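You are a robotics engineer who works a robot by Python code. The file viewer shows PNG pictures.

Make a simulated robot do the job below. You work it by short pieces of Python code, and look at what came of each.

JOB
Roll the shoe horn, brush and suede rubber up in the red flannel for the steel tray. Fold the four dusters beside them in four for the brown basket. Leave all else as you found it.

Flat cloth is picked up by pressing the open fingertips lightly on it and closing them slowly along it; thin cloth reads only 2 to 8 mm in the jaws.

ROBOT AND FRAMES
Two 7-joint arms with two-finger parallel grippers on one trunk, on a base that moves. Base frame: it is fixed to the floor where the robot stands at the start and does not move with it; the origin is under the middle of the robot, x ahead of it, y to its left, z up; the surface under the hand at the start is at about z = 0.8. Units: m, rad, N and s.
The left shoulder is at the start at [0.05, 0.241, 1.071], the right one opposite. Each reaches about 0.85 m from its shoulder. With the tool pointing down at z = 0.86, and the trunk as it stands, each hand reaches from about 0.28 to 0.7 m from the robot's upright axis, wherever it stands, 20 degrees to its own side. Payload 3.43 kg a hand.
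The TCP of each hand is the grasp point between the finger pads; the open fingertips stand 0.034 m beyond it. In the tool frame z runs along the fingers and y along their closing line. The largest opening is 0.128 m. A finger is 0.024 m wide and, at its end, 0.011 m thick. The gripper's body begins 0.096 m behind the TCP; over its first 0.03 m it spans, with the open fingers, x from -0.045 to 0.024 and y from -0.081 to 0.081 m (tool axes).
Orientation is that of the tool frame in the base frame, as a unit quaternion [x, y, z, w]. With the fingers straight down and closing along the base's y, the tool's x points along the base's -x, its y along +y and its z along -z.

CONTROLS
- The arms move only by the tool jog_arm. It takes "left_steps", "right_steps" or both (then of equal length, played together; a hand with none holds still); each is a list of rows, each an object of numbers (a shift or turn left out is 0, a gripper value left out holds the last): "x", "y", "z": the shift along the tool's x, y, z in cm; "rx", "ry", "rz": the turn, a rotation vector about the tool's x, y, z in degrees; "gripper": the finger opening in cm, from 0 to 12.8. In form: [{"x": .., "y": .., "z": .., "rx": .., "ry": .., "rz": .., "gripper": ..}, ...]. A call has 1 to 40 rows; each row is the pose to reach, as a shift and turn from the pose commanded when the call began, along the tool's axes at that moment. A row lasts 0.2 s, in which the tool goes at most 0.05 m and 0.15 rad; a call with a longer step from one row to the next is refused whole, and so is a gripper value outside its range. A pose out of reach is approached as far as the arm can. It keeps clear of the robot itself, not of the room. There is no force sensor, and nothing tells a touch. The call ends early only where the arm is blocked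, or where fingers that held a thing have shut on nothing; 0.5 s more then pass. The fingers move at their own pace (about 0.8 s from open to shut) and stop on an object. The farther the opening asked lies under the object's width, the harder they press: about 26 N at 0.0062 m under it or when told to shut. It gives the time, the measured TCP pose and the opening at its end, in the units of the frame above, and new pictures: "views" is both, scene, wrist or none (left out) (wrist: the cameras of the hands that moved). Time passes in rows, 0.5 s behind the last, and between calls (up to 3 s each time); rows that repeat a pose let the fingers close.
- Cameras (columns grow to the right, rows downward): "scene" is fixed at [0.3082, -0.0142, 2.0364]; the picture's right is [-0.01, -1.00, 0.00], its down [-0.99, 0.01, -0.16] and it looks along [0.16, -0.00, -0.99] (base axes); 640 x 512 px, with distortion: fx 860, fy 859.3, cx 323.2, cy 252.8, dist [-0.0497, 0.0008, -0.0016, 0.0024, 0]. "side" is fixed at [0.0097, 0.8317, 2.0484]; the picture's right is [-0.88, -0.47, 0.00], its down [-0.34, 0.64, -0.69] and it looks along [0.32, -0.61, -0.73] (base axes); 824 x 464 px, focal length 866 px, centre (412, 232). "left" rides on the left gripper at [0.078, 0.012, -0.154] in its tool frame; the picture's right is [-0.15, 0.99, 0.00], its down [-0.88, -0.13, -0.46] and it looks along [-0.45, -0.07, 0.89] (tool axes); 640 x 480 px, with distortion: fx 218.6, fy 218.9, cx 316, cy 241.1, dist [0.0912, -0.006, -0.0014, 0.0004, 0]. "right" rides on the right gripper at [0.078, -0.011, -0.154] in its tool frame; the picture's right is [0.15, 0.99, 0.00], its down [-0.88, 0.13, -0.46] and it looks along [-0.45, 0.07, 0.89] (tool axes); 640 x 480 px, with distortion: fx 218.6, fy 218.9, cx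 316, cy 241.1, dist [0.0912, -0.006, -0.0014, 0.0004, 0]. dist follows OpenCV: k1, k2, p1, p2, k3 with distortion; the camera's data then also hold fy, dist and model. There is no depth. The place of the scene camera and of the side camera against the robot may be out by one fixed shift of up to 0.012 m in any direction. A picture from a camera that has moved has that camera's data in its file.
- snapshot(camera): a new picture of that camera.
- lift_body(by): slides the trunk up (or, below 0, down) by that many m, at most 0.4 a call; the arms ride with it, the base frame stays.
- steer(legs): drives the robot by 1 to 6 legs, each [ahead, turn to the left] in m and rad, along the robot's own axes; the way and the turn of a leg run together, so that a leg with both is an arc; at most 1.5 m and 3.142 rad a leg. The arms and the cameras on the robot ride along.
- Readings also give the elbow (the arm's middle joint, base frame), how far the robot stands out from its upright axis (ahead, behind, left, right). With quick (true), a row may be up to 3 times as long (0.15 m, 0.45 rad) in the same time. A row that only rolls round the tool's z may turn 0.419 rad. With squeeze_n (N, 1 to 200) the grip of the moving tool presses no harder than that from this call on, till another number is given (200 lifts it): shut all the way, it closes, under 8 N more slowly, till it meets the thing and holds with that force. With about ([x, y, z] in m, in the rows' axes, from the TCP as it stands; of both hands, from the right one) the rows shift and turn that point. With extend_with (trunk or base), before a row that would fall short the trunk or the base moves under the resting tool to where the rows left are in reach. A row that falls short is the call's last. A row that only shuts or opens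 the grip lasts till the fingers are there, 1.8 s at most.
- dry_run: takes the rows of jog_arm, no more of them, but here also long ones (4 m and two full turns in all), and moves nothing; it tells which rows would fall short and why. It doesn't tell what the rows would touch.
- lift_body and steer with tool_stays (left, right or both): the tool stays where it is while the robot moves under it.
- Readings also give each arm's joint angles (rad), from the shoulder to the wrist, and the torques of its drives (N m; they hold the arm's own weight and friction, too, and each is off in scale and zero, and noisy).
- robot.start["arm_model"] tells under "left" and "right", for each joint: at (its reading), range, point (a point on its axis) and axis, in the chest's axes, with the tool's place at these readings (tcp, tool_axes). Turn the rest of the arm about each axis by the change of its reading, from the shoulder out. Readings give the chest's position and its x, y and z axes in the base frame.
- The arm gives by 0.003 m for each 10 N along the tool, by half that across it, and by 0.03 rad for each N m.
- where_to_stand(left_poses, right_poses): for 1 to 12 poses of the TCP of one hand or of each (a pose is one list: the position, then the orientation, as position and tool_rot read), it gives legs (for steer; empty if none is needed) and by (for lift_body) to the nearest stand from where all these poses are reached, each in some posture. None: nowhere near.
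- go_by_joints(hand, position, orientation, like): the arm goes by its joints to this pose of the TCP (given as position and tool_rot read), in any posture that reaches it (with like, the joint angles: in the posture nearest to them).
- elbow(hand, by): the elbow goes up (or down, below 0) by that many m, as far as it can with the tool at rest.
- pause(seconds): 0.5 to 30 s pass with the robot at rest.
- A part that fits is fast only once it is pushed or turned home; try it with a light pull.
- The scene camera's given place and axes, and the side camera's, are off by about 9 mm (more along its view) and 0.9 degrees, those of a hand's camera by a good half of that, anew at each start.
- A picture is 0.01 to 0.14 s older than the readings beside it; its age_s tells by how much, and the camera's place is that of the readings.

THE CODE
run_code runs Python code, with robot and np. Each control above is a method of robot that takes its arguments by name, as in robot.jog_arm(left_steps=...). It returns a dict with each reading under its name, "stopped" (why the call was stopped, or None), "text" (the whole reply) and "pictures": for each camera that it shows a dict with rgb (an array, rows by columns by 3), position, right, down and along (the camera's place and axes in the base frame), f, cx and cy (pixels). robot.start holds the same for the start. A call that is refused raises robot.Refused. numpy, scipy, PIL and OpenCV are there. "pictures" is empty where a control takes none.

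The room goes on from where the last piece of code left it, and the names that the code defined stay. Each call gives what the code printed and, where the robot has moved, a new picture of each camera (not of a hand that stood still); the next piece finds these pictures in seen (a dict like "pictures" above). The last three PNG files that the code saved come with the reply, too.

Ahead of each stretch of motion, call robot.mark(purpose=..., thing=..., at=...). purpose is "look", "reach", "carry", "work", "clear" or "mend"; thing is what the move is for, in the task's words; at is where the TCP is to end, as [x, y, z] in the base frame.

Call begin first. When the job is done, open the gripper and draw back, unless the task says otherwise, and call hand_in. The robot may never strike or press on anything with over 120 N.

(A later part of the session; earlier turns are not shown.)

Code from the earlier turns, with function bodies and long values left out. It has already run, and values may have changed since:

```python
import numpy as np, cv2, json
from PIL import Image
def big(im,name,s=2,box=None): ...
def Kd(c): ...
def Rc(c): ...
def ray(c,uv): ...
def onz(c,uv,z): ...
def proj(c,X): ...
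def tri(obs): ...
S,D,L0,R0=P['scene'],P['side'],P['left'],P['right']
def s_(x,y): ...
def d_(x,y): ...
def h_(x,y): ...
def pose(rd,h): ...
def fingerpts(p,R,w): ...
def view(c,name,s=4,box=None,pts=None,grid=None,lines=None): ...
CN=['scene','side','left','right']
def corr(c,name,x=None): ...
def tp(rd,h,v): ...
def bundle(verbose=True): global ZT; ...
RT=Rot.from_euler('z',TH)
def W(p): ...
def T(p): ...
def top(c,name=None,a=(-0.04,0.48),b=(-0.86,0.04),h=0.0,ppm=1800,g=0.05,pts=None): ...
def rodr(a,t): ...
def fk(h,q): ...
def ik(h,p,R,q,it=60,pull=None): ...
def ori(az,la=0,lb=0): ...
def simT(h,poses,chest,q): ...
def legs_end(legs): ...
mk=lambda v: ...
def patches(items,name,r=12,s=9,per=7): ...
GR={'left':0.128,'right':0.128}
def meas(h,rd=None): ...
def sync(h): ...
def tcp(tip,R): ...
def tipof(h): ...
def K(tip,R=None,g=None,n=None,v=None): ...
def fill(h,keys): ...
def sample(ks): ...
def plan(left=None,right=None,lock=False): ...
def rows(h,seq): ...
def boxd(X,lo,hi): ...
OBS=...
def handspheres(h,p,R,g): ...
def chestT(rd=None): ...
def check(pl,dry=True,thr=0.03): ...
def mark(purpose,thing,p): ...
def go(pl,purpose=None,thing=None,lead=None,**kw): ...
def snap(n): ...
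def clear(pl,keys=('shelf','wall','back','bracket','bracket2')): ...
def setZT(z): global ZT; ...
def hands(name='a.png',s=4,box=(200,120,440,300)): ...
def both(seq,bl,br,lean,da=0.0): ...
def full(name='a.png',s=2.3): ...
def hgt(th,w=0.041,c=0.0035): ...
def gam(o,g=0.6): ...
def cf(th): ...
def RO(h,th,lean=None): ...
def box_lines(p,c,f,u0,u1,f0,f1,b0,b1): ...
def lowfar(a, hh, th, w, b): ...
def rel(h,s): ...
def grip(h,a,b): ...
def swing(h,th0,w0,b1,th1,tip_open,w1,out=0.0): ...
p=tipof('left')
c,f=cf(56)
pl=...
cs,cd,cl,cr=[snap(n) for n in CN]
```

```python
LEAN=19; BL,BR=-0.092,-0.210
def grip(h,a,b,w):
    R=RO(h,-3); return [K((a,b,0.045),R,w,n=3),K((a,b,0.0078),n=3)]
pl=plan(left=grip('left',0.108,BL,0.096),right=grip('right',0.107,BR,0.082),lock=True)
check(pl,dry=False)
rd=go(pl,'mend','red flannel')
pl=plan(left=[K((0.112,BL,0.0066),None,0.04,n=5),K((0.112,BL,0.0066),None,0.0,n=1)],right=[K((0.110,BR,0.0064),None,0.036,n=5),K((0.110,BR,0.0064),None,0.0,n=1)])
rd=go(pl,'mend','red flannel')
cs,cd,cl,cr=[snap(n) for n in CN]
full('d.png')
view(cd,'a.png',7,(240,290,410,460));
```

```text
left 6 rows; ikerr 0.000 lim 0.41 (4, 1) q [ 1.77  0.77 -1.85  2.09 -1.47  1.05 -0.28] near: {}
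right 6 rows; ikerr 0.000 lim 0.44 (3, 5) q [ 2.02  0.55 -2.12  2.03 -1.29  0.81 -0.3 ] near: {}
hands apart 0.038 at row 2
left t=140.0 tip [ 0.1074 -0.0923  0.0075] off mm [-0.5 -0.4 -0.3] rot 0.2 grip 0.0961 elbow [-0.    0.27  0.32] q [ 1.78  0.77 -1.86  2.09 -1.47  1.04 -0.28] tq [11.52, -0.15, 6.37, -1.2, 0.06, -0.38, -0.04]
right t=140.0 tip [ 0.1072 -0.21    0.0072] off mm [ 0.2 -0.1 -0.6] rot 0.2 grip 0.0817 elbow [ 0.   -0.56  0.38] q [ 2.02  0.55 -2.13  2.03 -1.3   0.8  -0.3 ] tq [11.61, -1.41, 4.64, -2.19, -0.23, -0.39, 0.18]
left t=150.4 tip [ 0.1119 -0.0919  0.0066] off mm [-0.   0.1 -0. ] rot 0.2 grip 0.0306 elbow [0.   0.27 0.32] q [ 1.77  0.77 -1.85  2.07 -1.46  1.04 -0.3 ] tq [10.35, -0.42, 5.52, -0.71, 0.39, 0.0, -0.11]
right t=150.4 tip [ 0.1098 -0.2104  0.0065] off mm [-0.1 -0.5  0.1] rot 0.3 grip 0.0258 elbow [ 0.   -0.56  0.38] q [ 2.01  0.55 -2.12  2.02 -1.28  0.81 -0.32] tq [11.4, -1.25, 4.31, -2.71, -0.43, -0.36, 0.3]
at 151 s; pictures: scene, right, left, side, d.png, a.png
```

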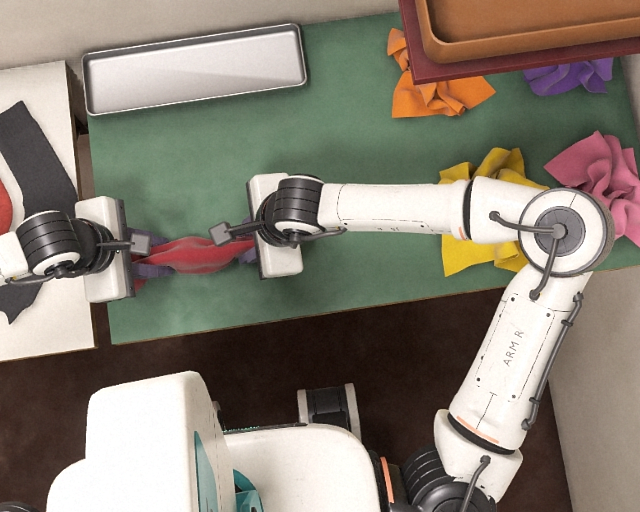

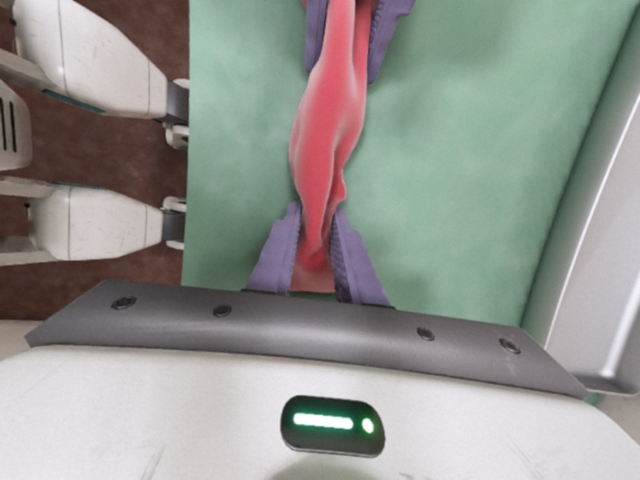

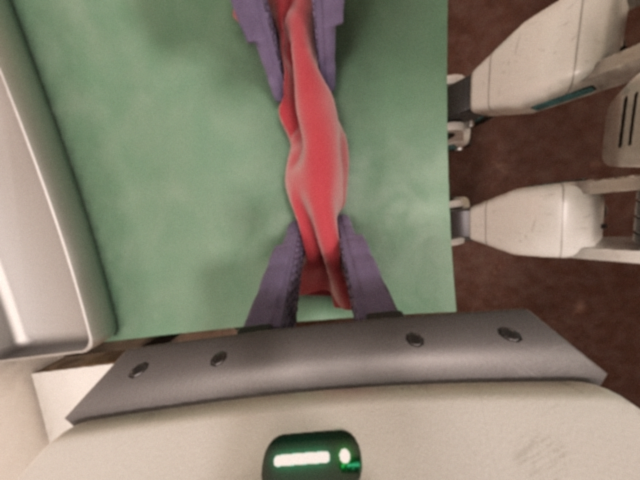

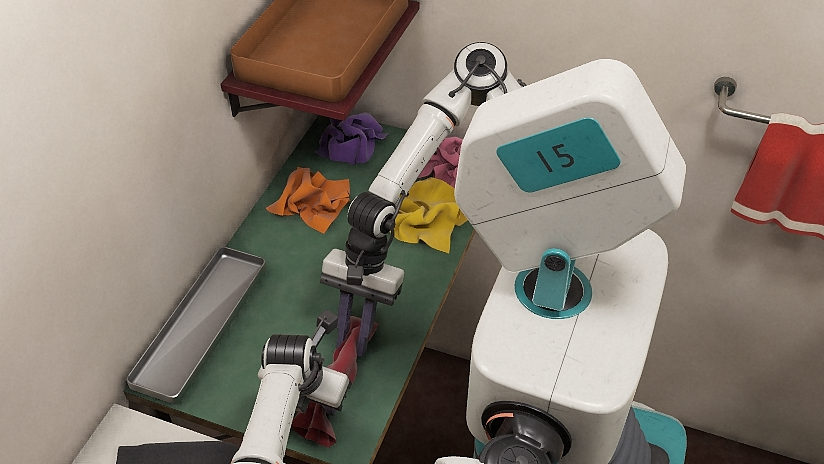

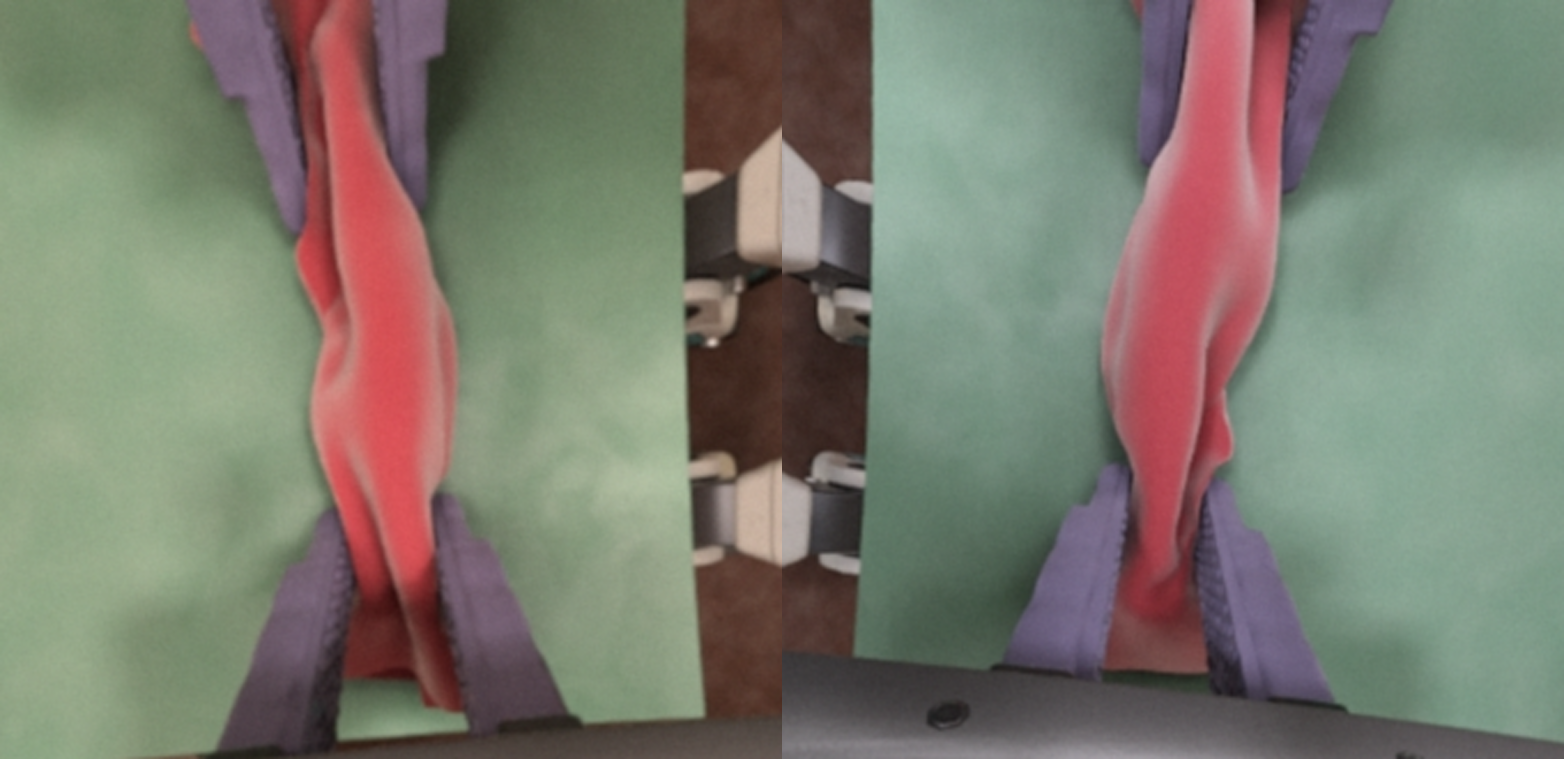

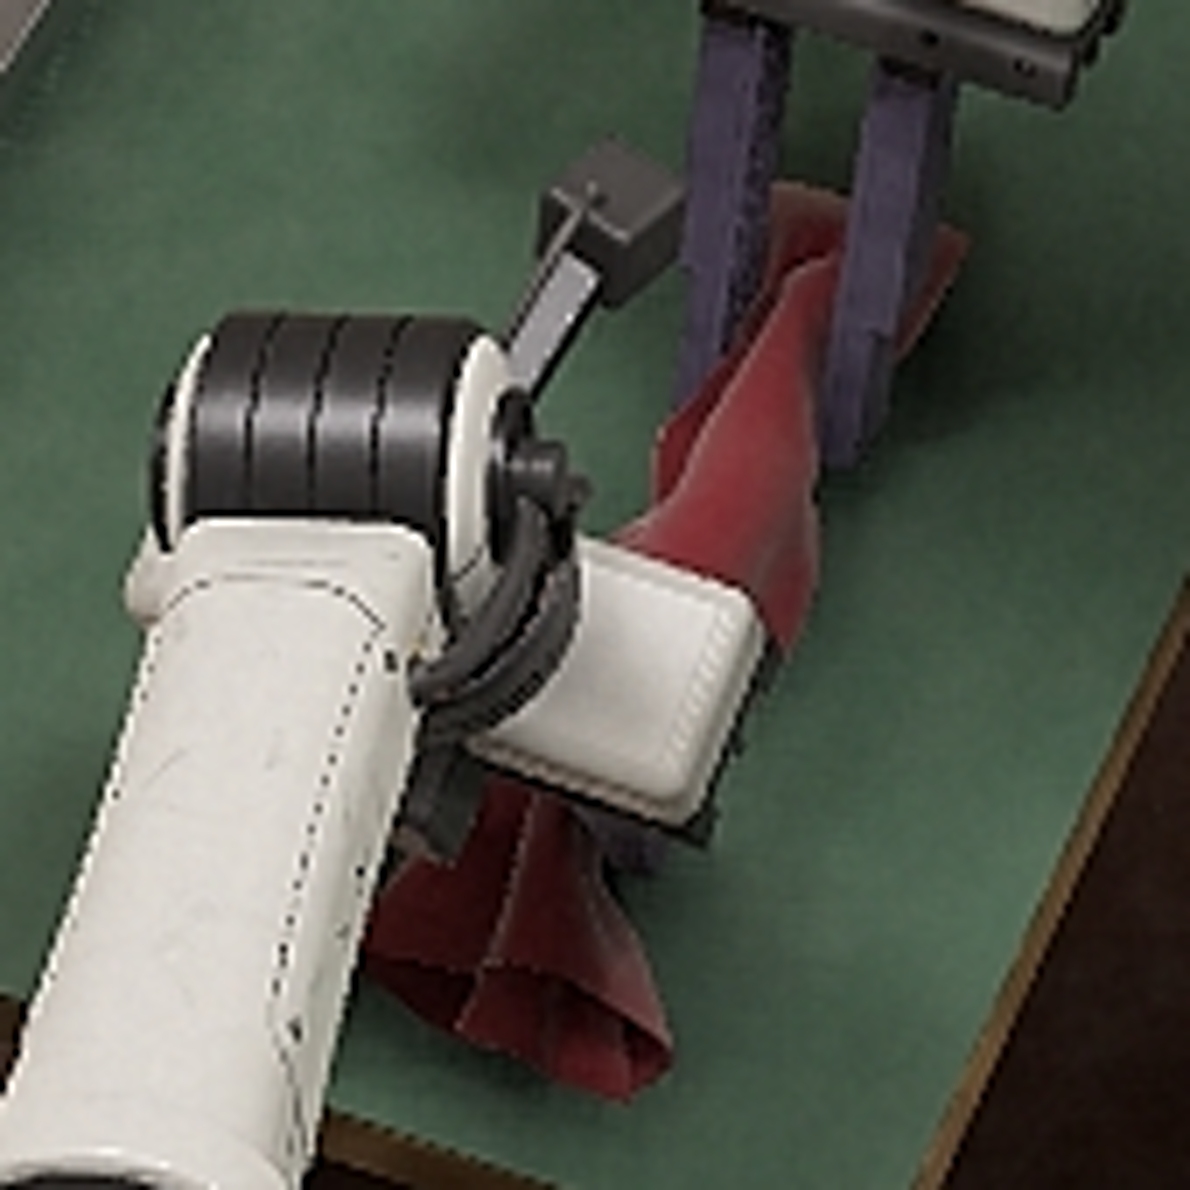

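```python
pl=both([(0.116,0.03,-3,0.0,3),(0.16,0.062,-5,0.0,3)],BL,BR,LEAN,0.002)
rd=go(pl,'carry','red flannel')
cs,cd,cl,cr=[snap(n) for n in CN]
full('d.png')
view(cd,'a.png',7,(220,260,400,450));
```

```text
left t=152.4 tip [ 0.1614 -0.0919  0.0621] off mm [0.7 0.2 0.1] rot 0.5 grip 0.0304 elbow [0.   0.26 0.34] q [ 1.83  0.73 -1.76  1.9  -1.33  1.16 -0.44] tq [12.43, -0.29, 6.98, -1.49, 0.31, -0.56, -0.06]
right t=152.4 tip [ 0.1589 -0.2099  0.0609] off mm [ 0.1  0.2 -1.1] rot 0.4 grip 0.0255 elbow [ 0.   -0.55  0.4 ] q [ 2.05  0.54 -2.03  1.85 -1.14  0.95 -0.48] tq [12.5, -1.61, 4.96, -3.3, -0.32, -0.65, 0.26]
at 153 s; pictures: scene, right, left, side, d.png, a.png
```

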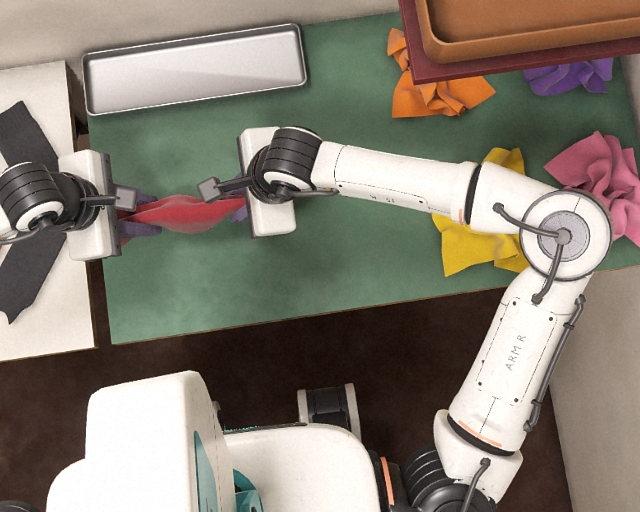

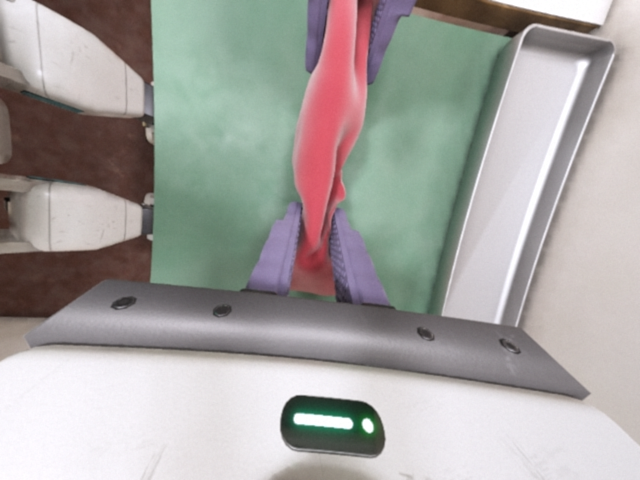

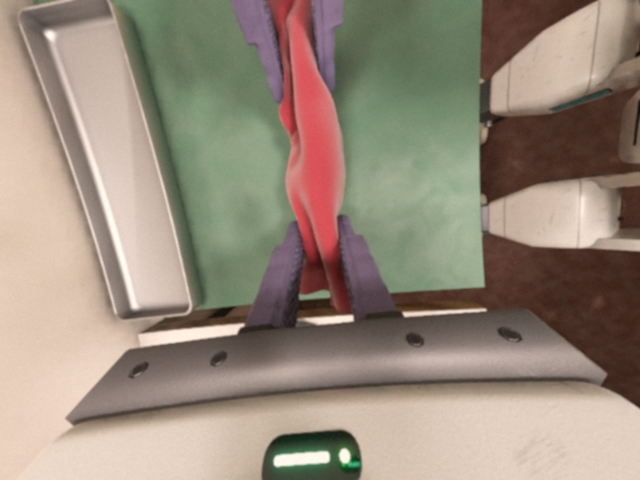

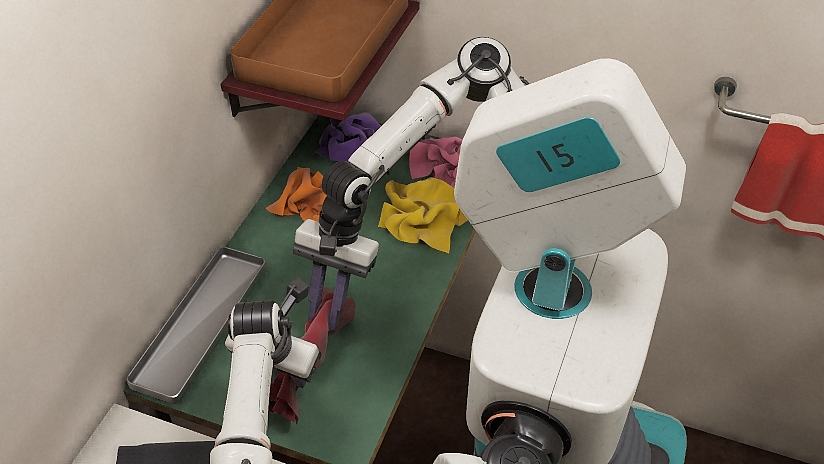

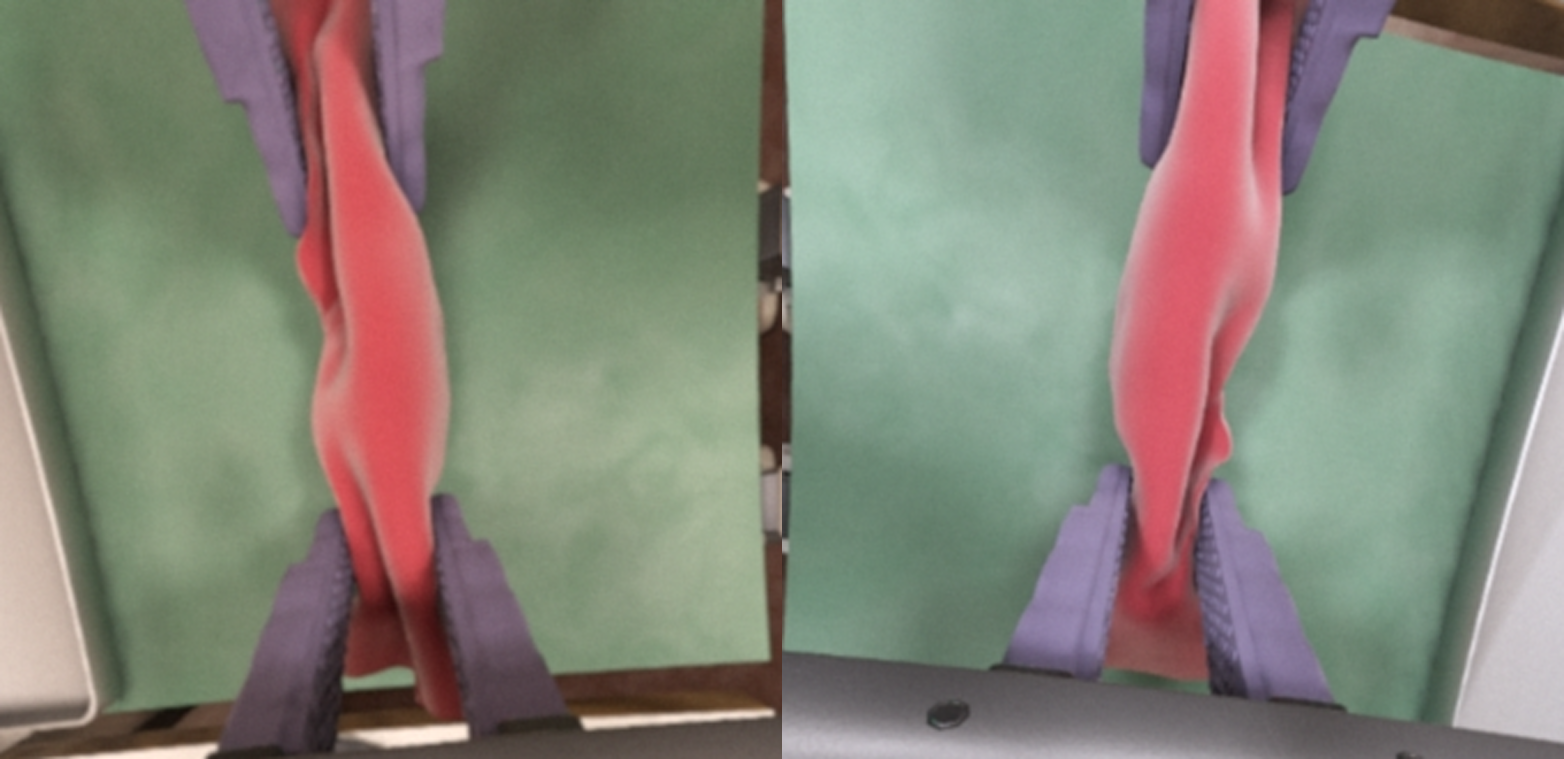

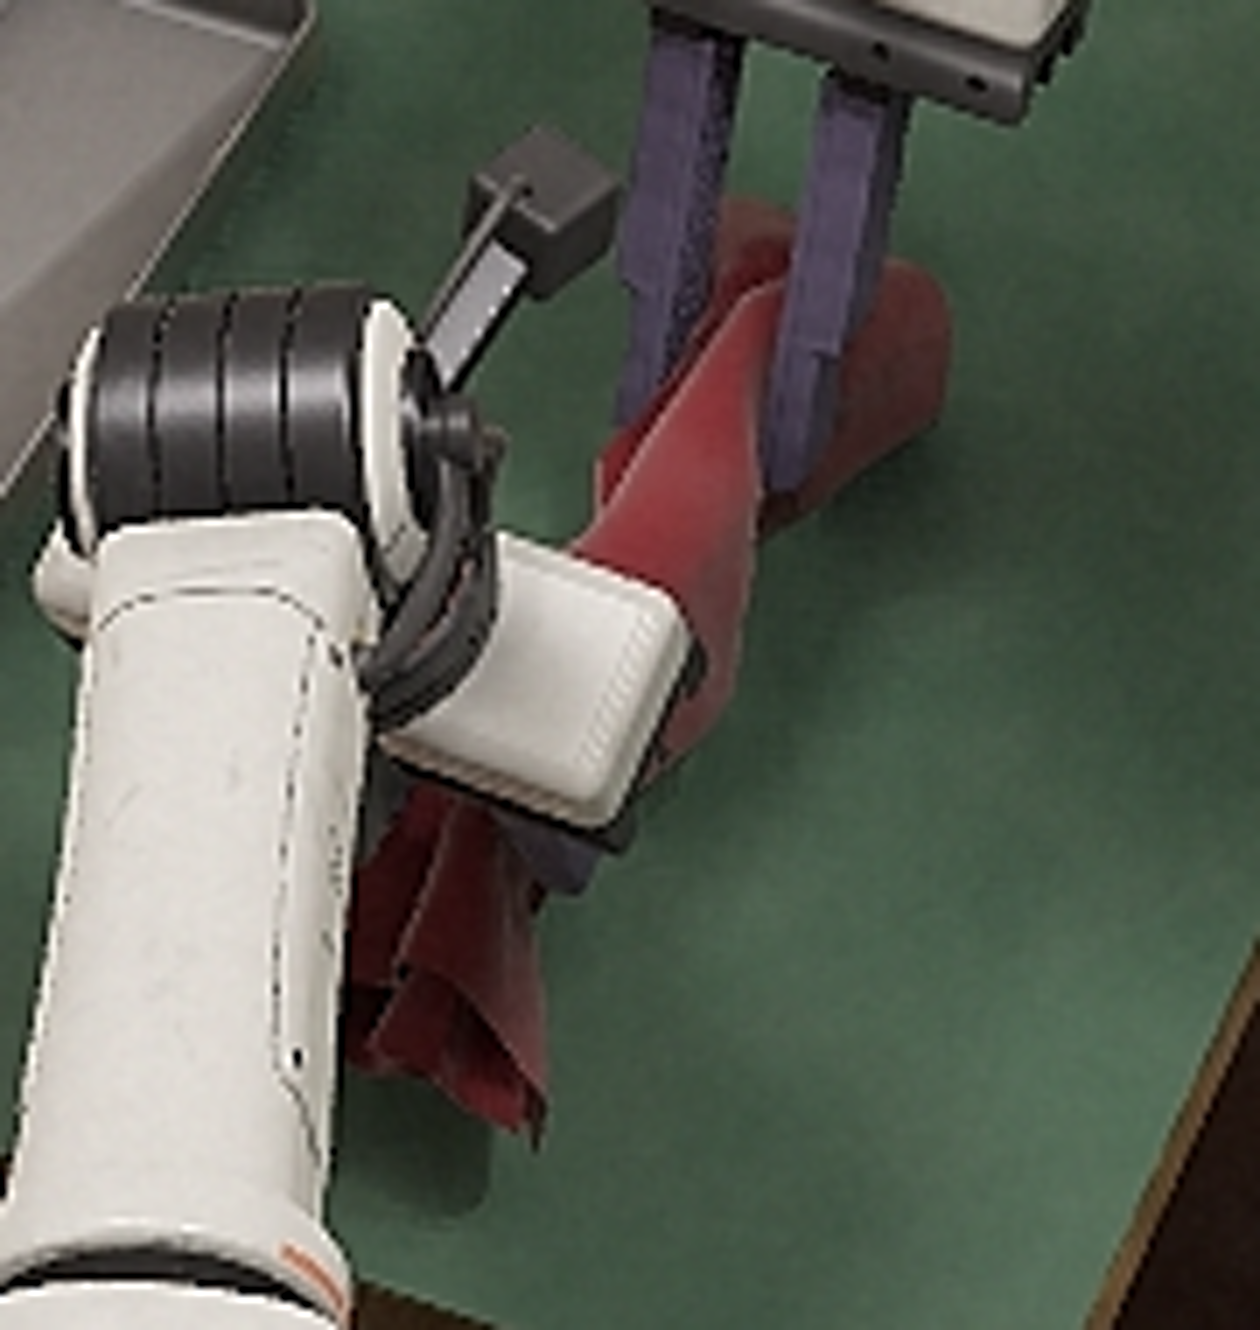

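```python
def both2(seq,lean,sp):
    L=[K((a,b+sp/2,h),ori(-90,la,lean),g,n) for a,b,h,la,g,n in seq]; R=[K((a,b-sp/2,h),ori(90,la,-lean),g,n) for a,b,h,la,g,n in seq]
    return plan(left=L,right=R,lock=True)
pl=both2([(0.27,-0.160,0.088,-12,0,None),(0.375,-0.167,0.088,-20,0,None),(0.400,-0.167,0.062,-20,0,3),(0.394,-0.167,0.036,-17,0,3),(0.384,-0.167,0.0155,-14,0,3)],LEAN,BL-BR)
check(pl,thr=0.04)
```

```text
left 16 rows; ikerr 0.000 lim 0.68 (4, 0) q [ 1.61  0.29 -1.71  0.9  -1.32  1.11 -1.02] near: {'back': (0.023, 11, 'hand0'), 'tray': (0.018, 15, 'hand23')}
right 16 rows; ikerr 0.000 lim 0.55 (3, 0) q [ 1.69  0.2  -1.93  0.83 -1.08  1.04 -1.12] near: {'shelf': (0.013, 10, 'arm'), 'back': (0.023, 11, 'hand8'), 'bkF': (0.037, 8, 'arm'), 'bkL': (0.037, 8, 'arm'), 'tray': (0.018, 15, 'hand27')}
hands apart 0.038 at row 10
every row is in reach
at 153 s; pictures: scene, side
```

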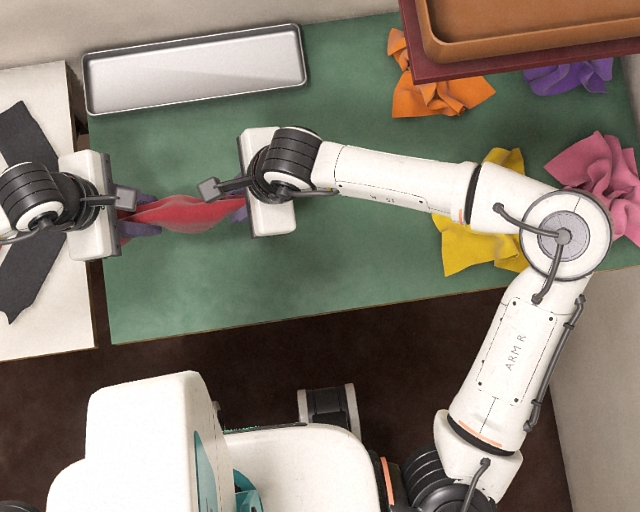

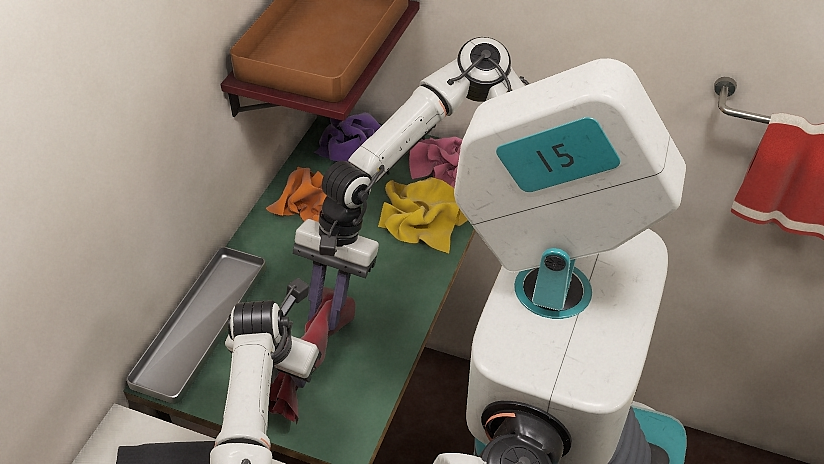

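```python
pl=both2([(0.27,-0.152,0.088,-12,0,None),(0.375,-0.158,0.088,-19,0,None),(0.400,-0.162,0.062,-19,0,3),(0.394,-0.165,0.036,-17,0,3),(0.384,-0.166,0.0155,-14,0,3)],LEAN,BL-BR)
check(pl,thr=0.03,dry=False)
rd=go(pl,'carry','red flannel')
cs,cd,cl,cr=[snap(n) for n in CN]
full('d.png')
view(cd,'a.png',7,(110,230,290,420));
```

```text
left 16 rows; ikerr 0.000 lim 0.68 (4, 0) q [ 1.61  0.29 -1.71  0.9  -1.32  1.11 -1.03] near: {'back': (0.021, 10, 'hand0'), 'tray': (0.018, 15, 'hand23')}
right 16 rows; ikerr 0.000 lim 0.55 (3, 0) q [ 1.69  0.2  -1.93  0.83 -1.08  1.04 -1.11] near: {'shelf': (0.015, 11, 'arm'), 'back': (0.021, 10, 'hand8'), 'tray': (0.018, 15, 'hand27')}
hands apart 0.038 at row 7
left t=156.1 tip [ 0.3842 -0.1072  0.0148] off mm [ 0.1 -0.3 -0.7] rot 0.3 grip 0.0299 elbow [0.07 0.14 0.28] q [ 1.6   0.29 -1.7   0.91 -1.33  1.11 -1.01] tq [16.58, 0.09, 5.14, -1.18, 0.36, -0.03, -0.06]
right t=156.1 tip [ 0.3843 -0.2253  0.0149] off mm [ 0.3 -0.4 -0.6] rot 0.2 grip 0.026 elbow [ 0.06 -0.46  0.3 ] q [ 1.68  0.2  -1.9   0.82 -1.1   1.04 -1.12] tq [16.8, -1.37, 4.24, -3.73, -0.05, -0.8, 0.27]
at 156 s; pictures: scene, right, left, side, d.png, a.png
```

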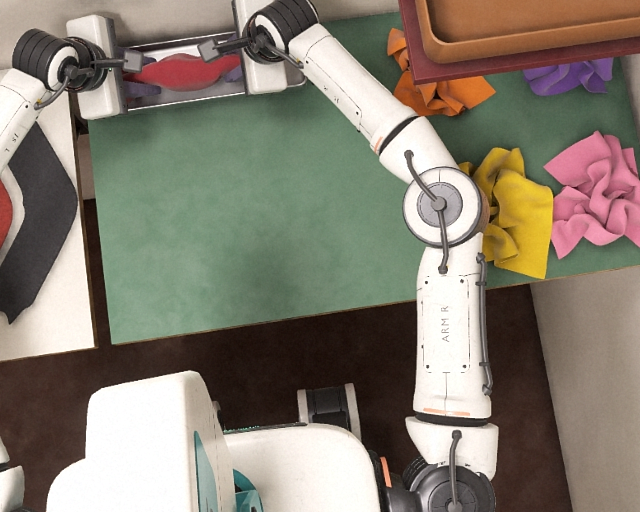

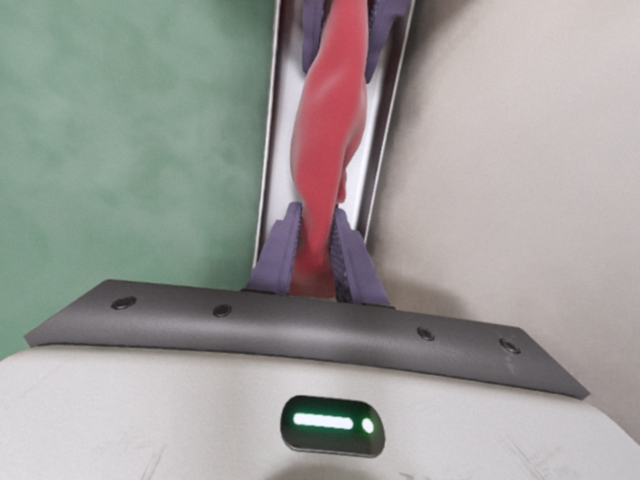

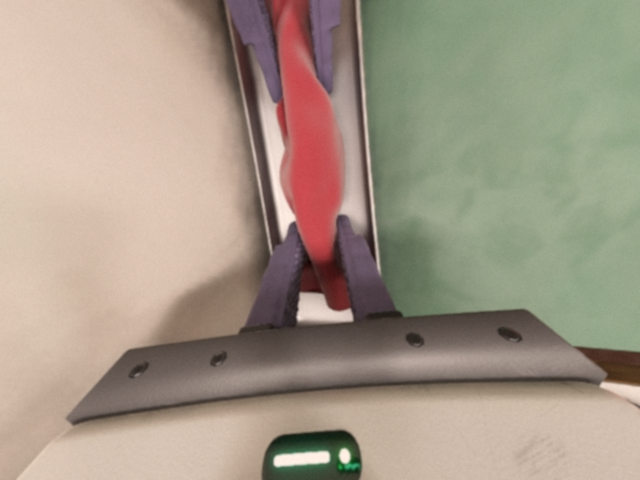

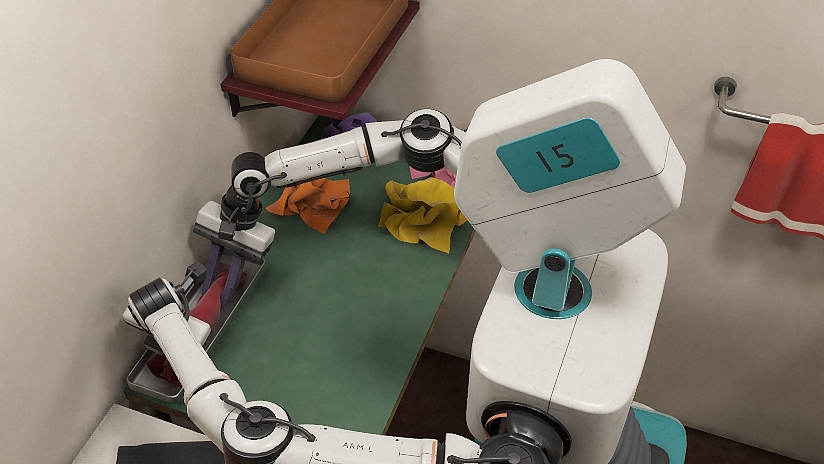

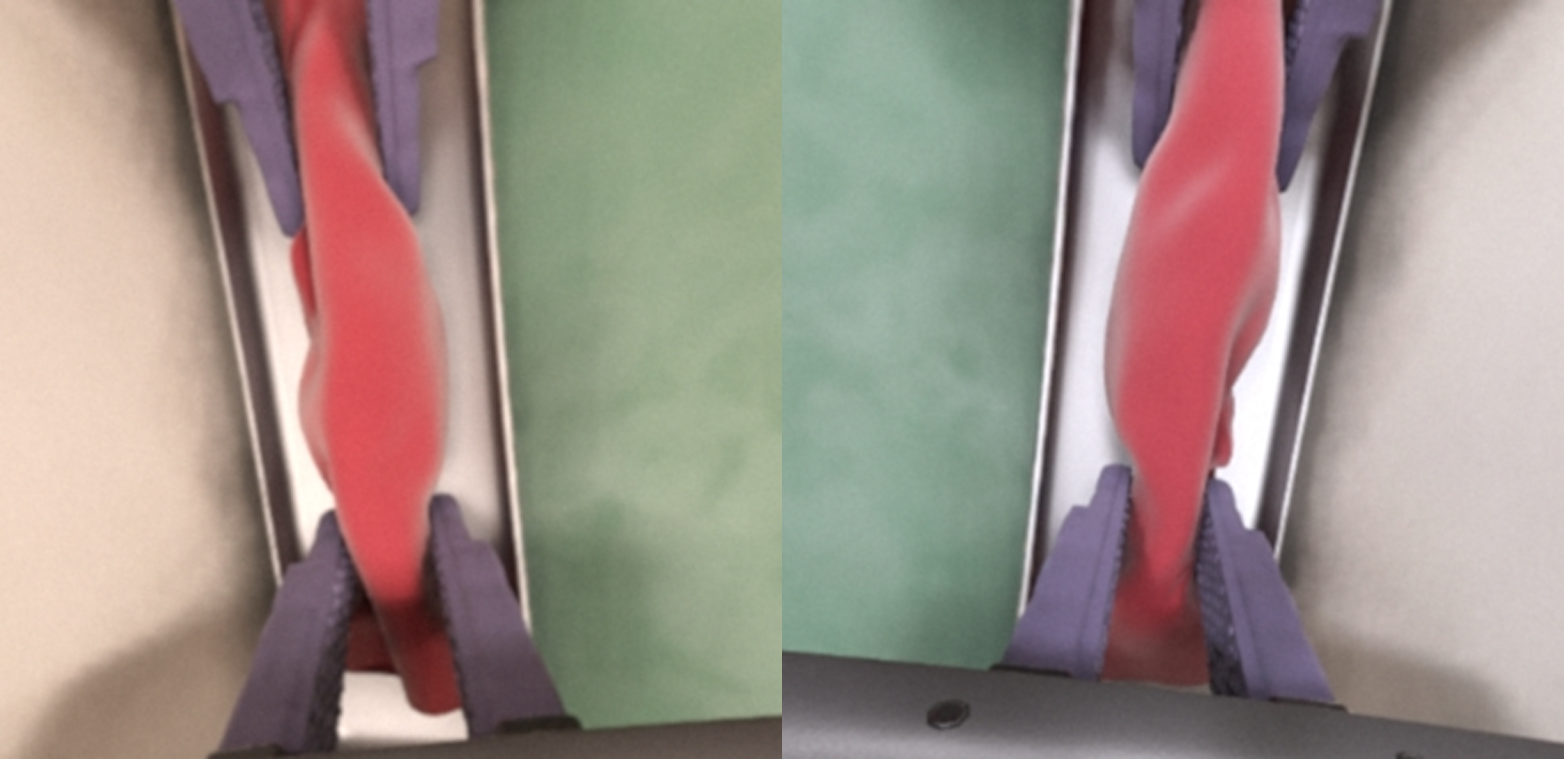

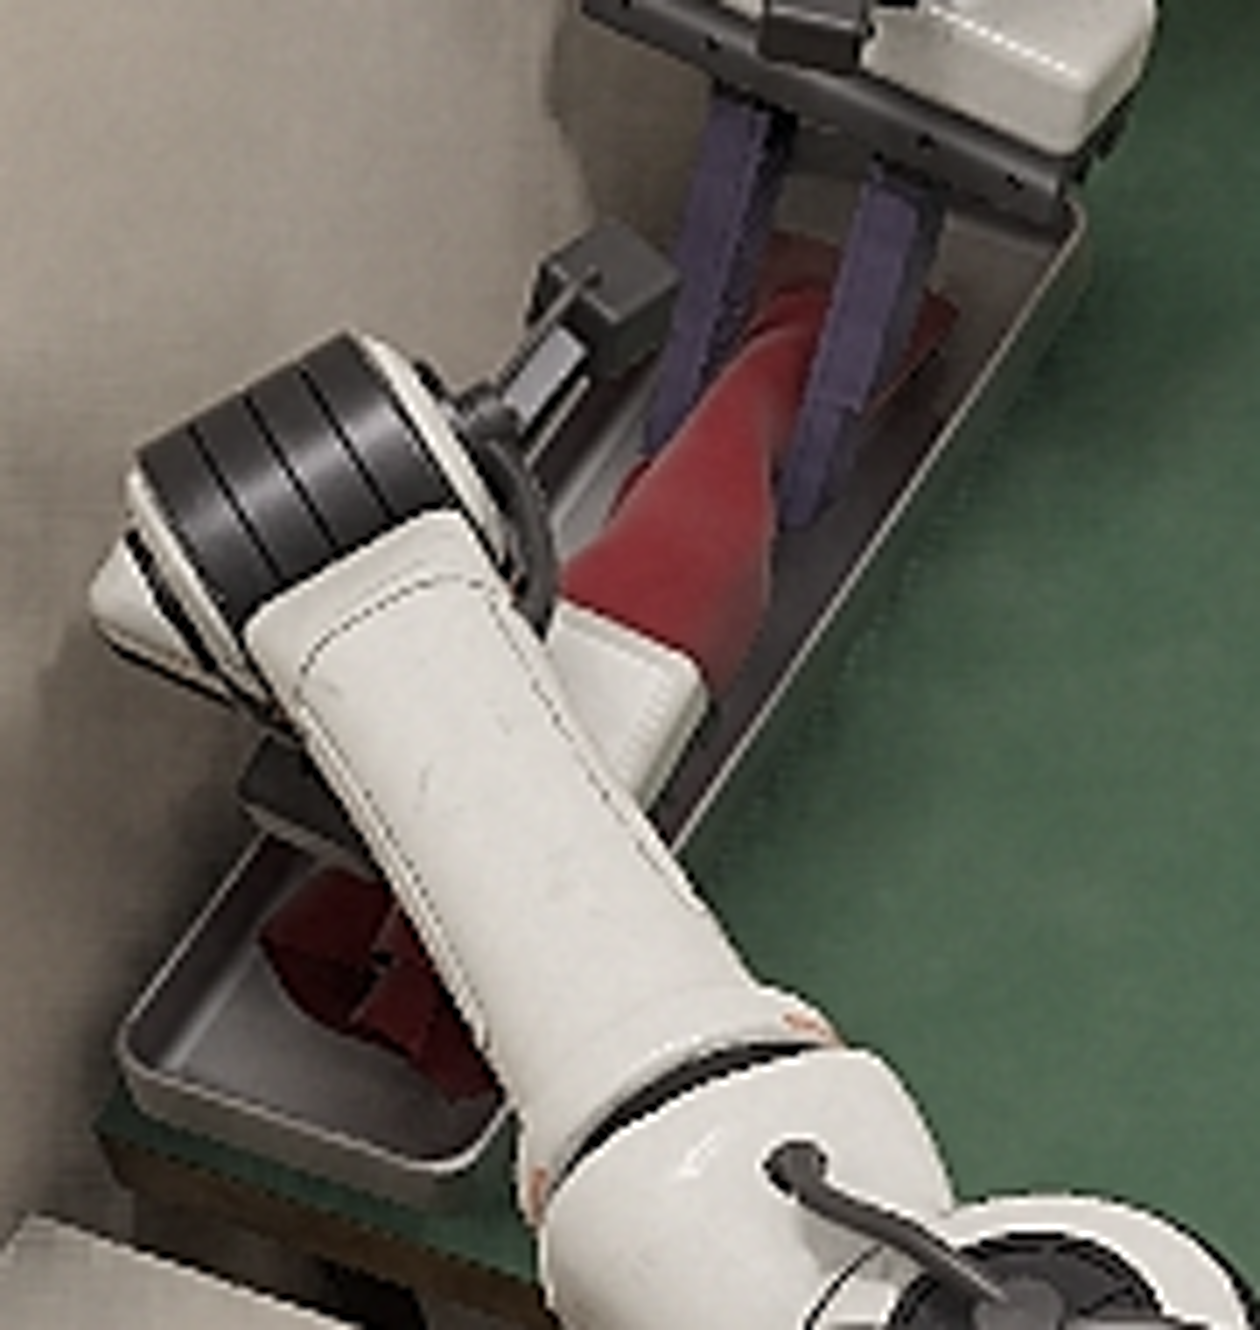

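```python
GR['left']=0.03;GR['right']=0.026
pl=both2([(0.384,-0.166,0.0175,-14,0.046,2),(0.384,-0.166,0.018,-14,0.046,1),(0.372,-0.164,0.07,-16,0.046,3),(0.27,-0.16,0.10,-12,0.04,3)],LEAN,BL-BR)
check(pl,dry=False)
rd=go(pl,'clear','red flannel',squeeze_n=20)
def onb(c,uv,b):
    o=T(c['position']);v=RT.inv().apply(ray(c,uv));return o+v*np.expand_dims((b-o[1])/v[...,1],-1)
Dc=corr(D,'side');print('rail',onb(Dc,(724,87),-0.816),onb(Dc,[(720,108),(775,118),(735,210)],-0.75))
cs,cd,cl,cr=[snap(n) for n in CN]
Image.fromarray(np.vstack([top(c,None,(0.32,0.46),(-0.36,0.01),0.02,4200,0.02) for c in(cl,cr)])).save('a.png')
view(cd,'b.png',7,(110,230,290,420));
```

```text
left 9 rows; ikerr 0.000 lim 0.69 (2, 1) q [ 1.82  0.57 -1.7   1.53 -1.34  1.2  -0.64] near: {'back': (0.026, 0, 'hand0'), 'tray': (0.015, 1, 'hand23')}
right 9 rows; ikerr 0.000 lim 0.60 (2, 0) q [ 1.98  0.46 -1.94  1.48 -1.14  1.05 -0.72] near: {'shelf': (0.013, 4, 'arm'), 'back': (0.026, 0, 'hand8'), 'tray': (0.015, 1, 'hand27')}
hands apart 0.038 at row 8
left t=158.6 tip [ 0.2705 -0.1001  0.0994] off mm [ 0.5  0.9 -0.6] rot 0.2 grip 0.0398 elbow [0.03 0.22 0.34] q [ 1.83  0.57 -1.72  1.53 -1.33  1.19 -0.64] tq [13.77, -0.86, 7.31, -2.43, 0.18, -0.35, -0.12]
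right t=158.6 tip [ 0.2704 -0.2194  0.0997] off mm [ 0.3 -0.4 -0.3] rot 0.3 grip 0.0398 elbow [ 0.02 -0.53  0.39] q [ 2.    0.45 -1.98  1.48 -1.11  1.02 -0.72] tq [13.36, -1.82, 5.32, -3.3, -0.05, -0.29, 0.14]
rail [-0.3902 -0.816   0.2752] [[-0.3907 -0.75    0.2756]
 [-0.4843 -0.75    0.279 ]
 [-0.4762 -0.75    0.0477]]
at 159 s; pictures: scene, right, left, side, a.png, b.png
```

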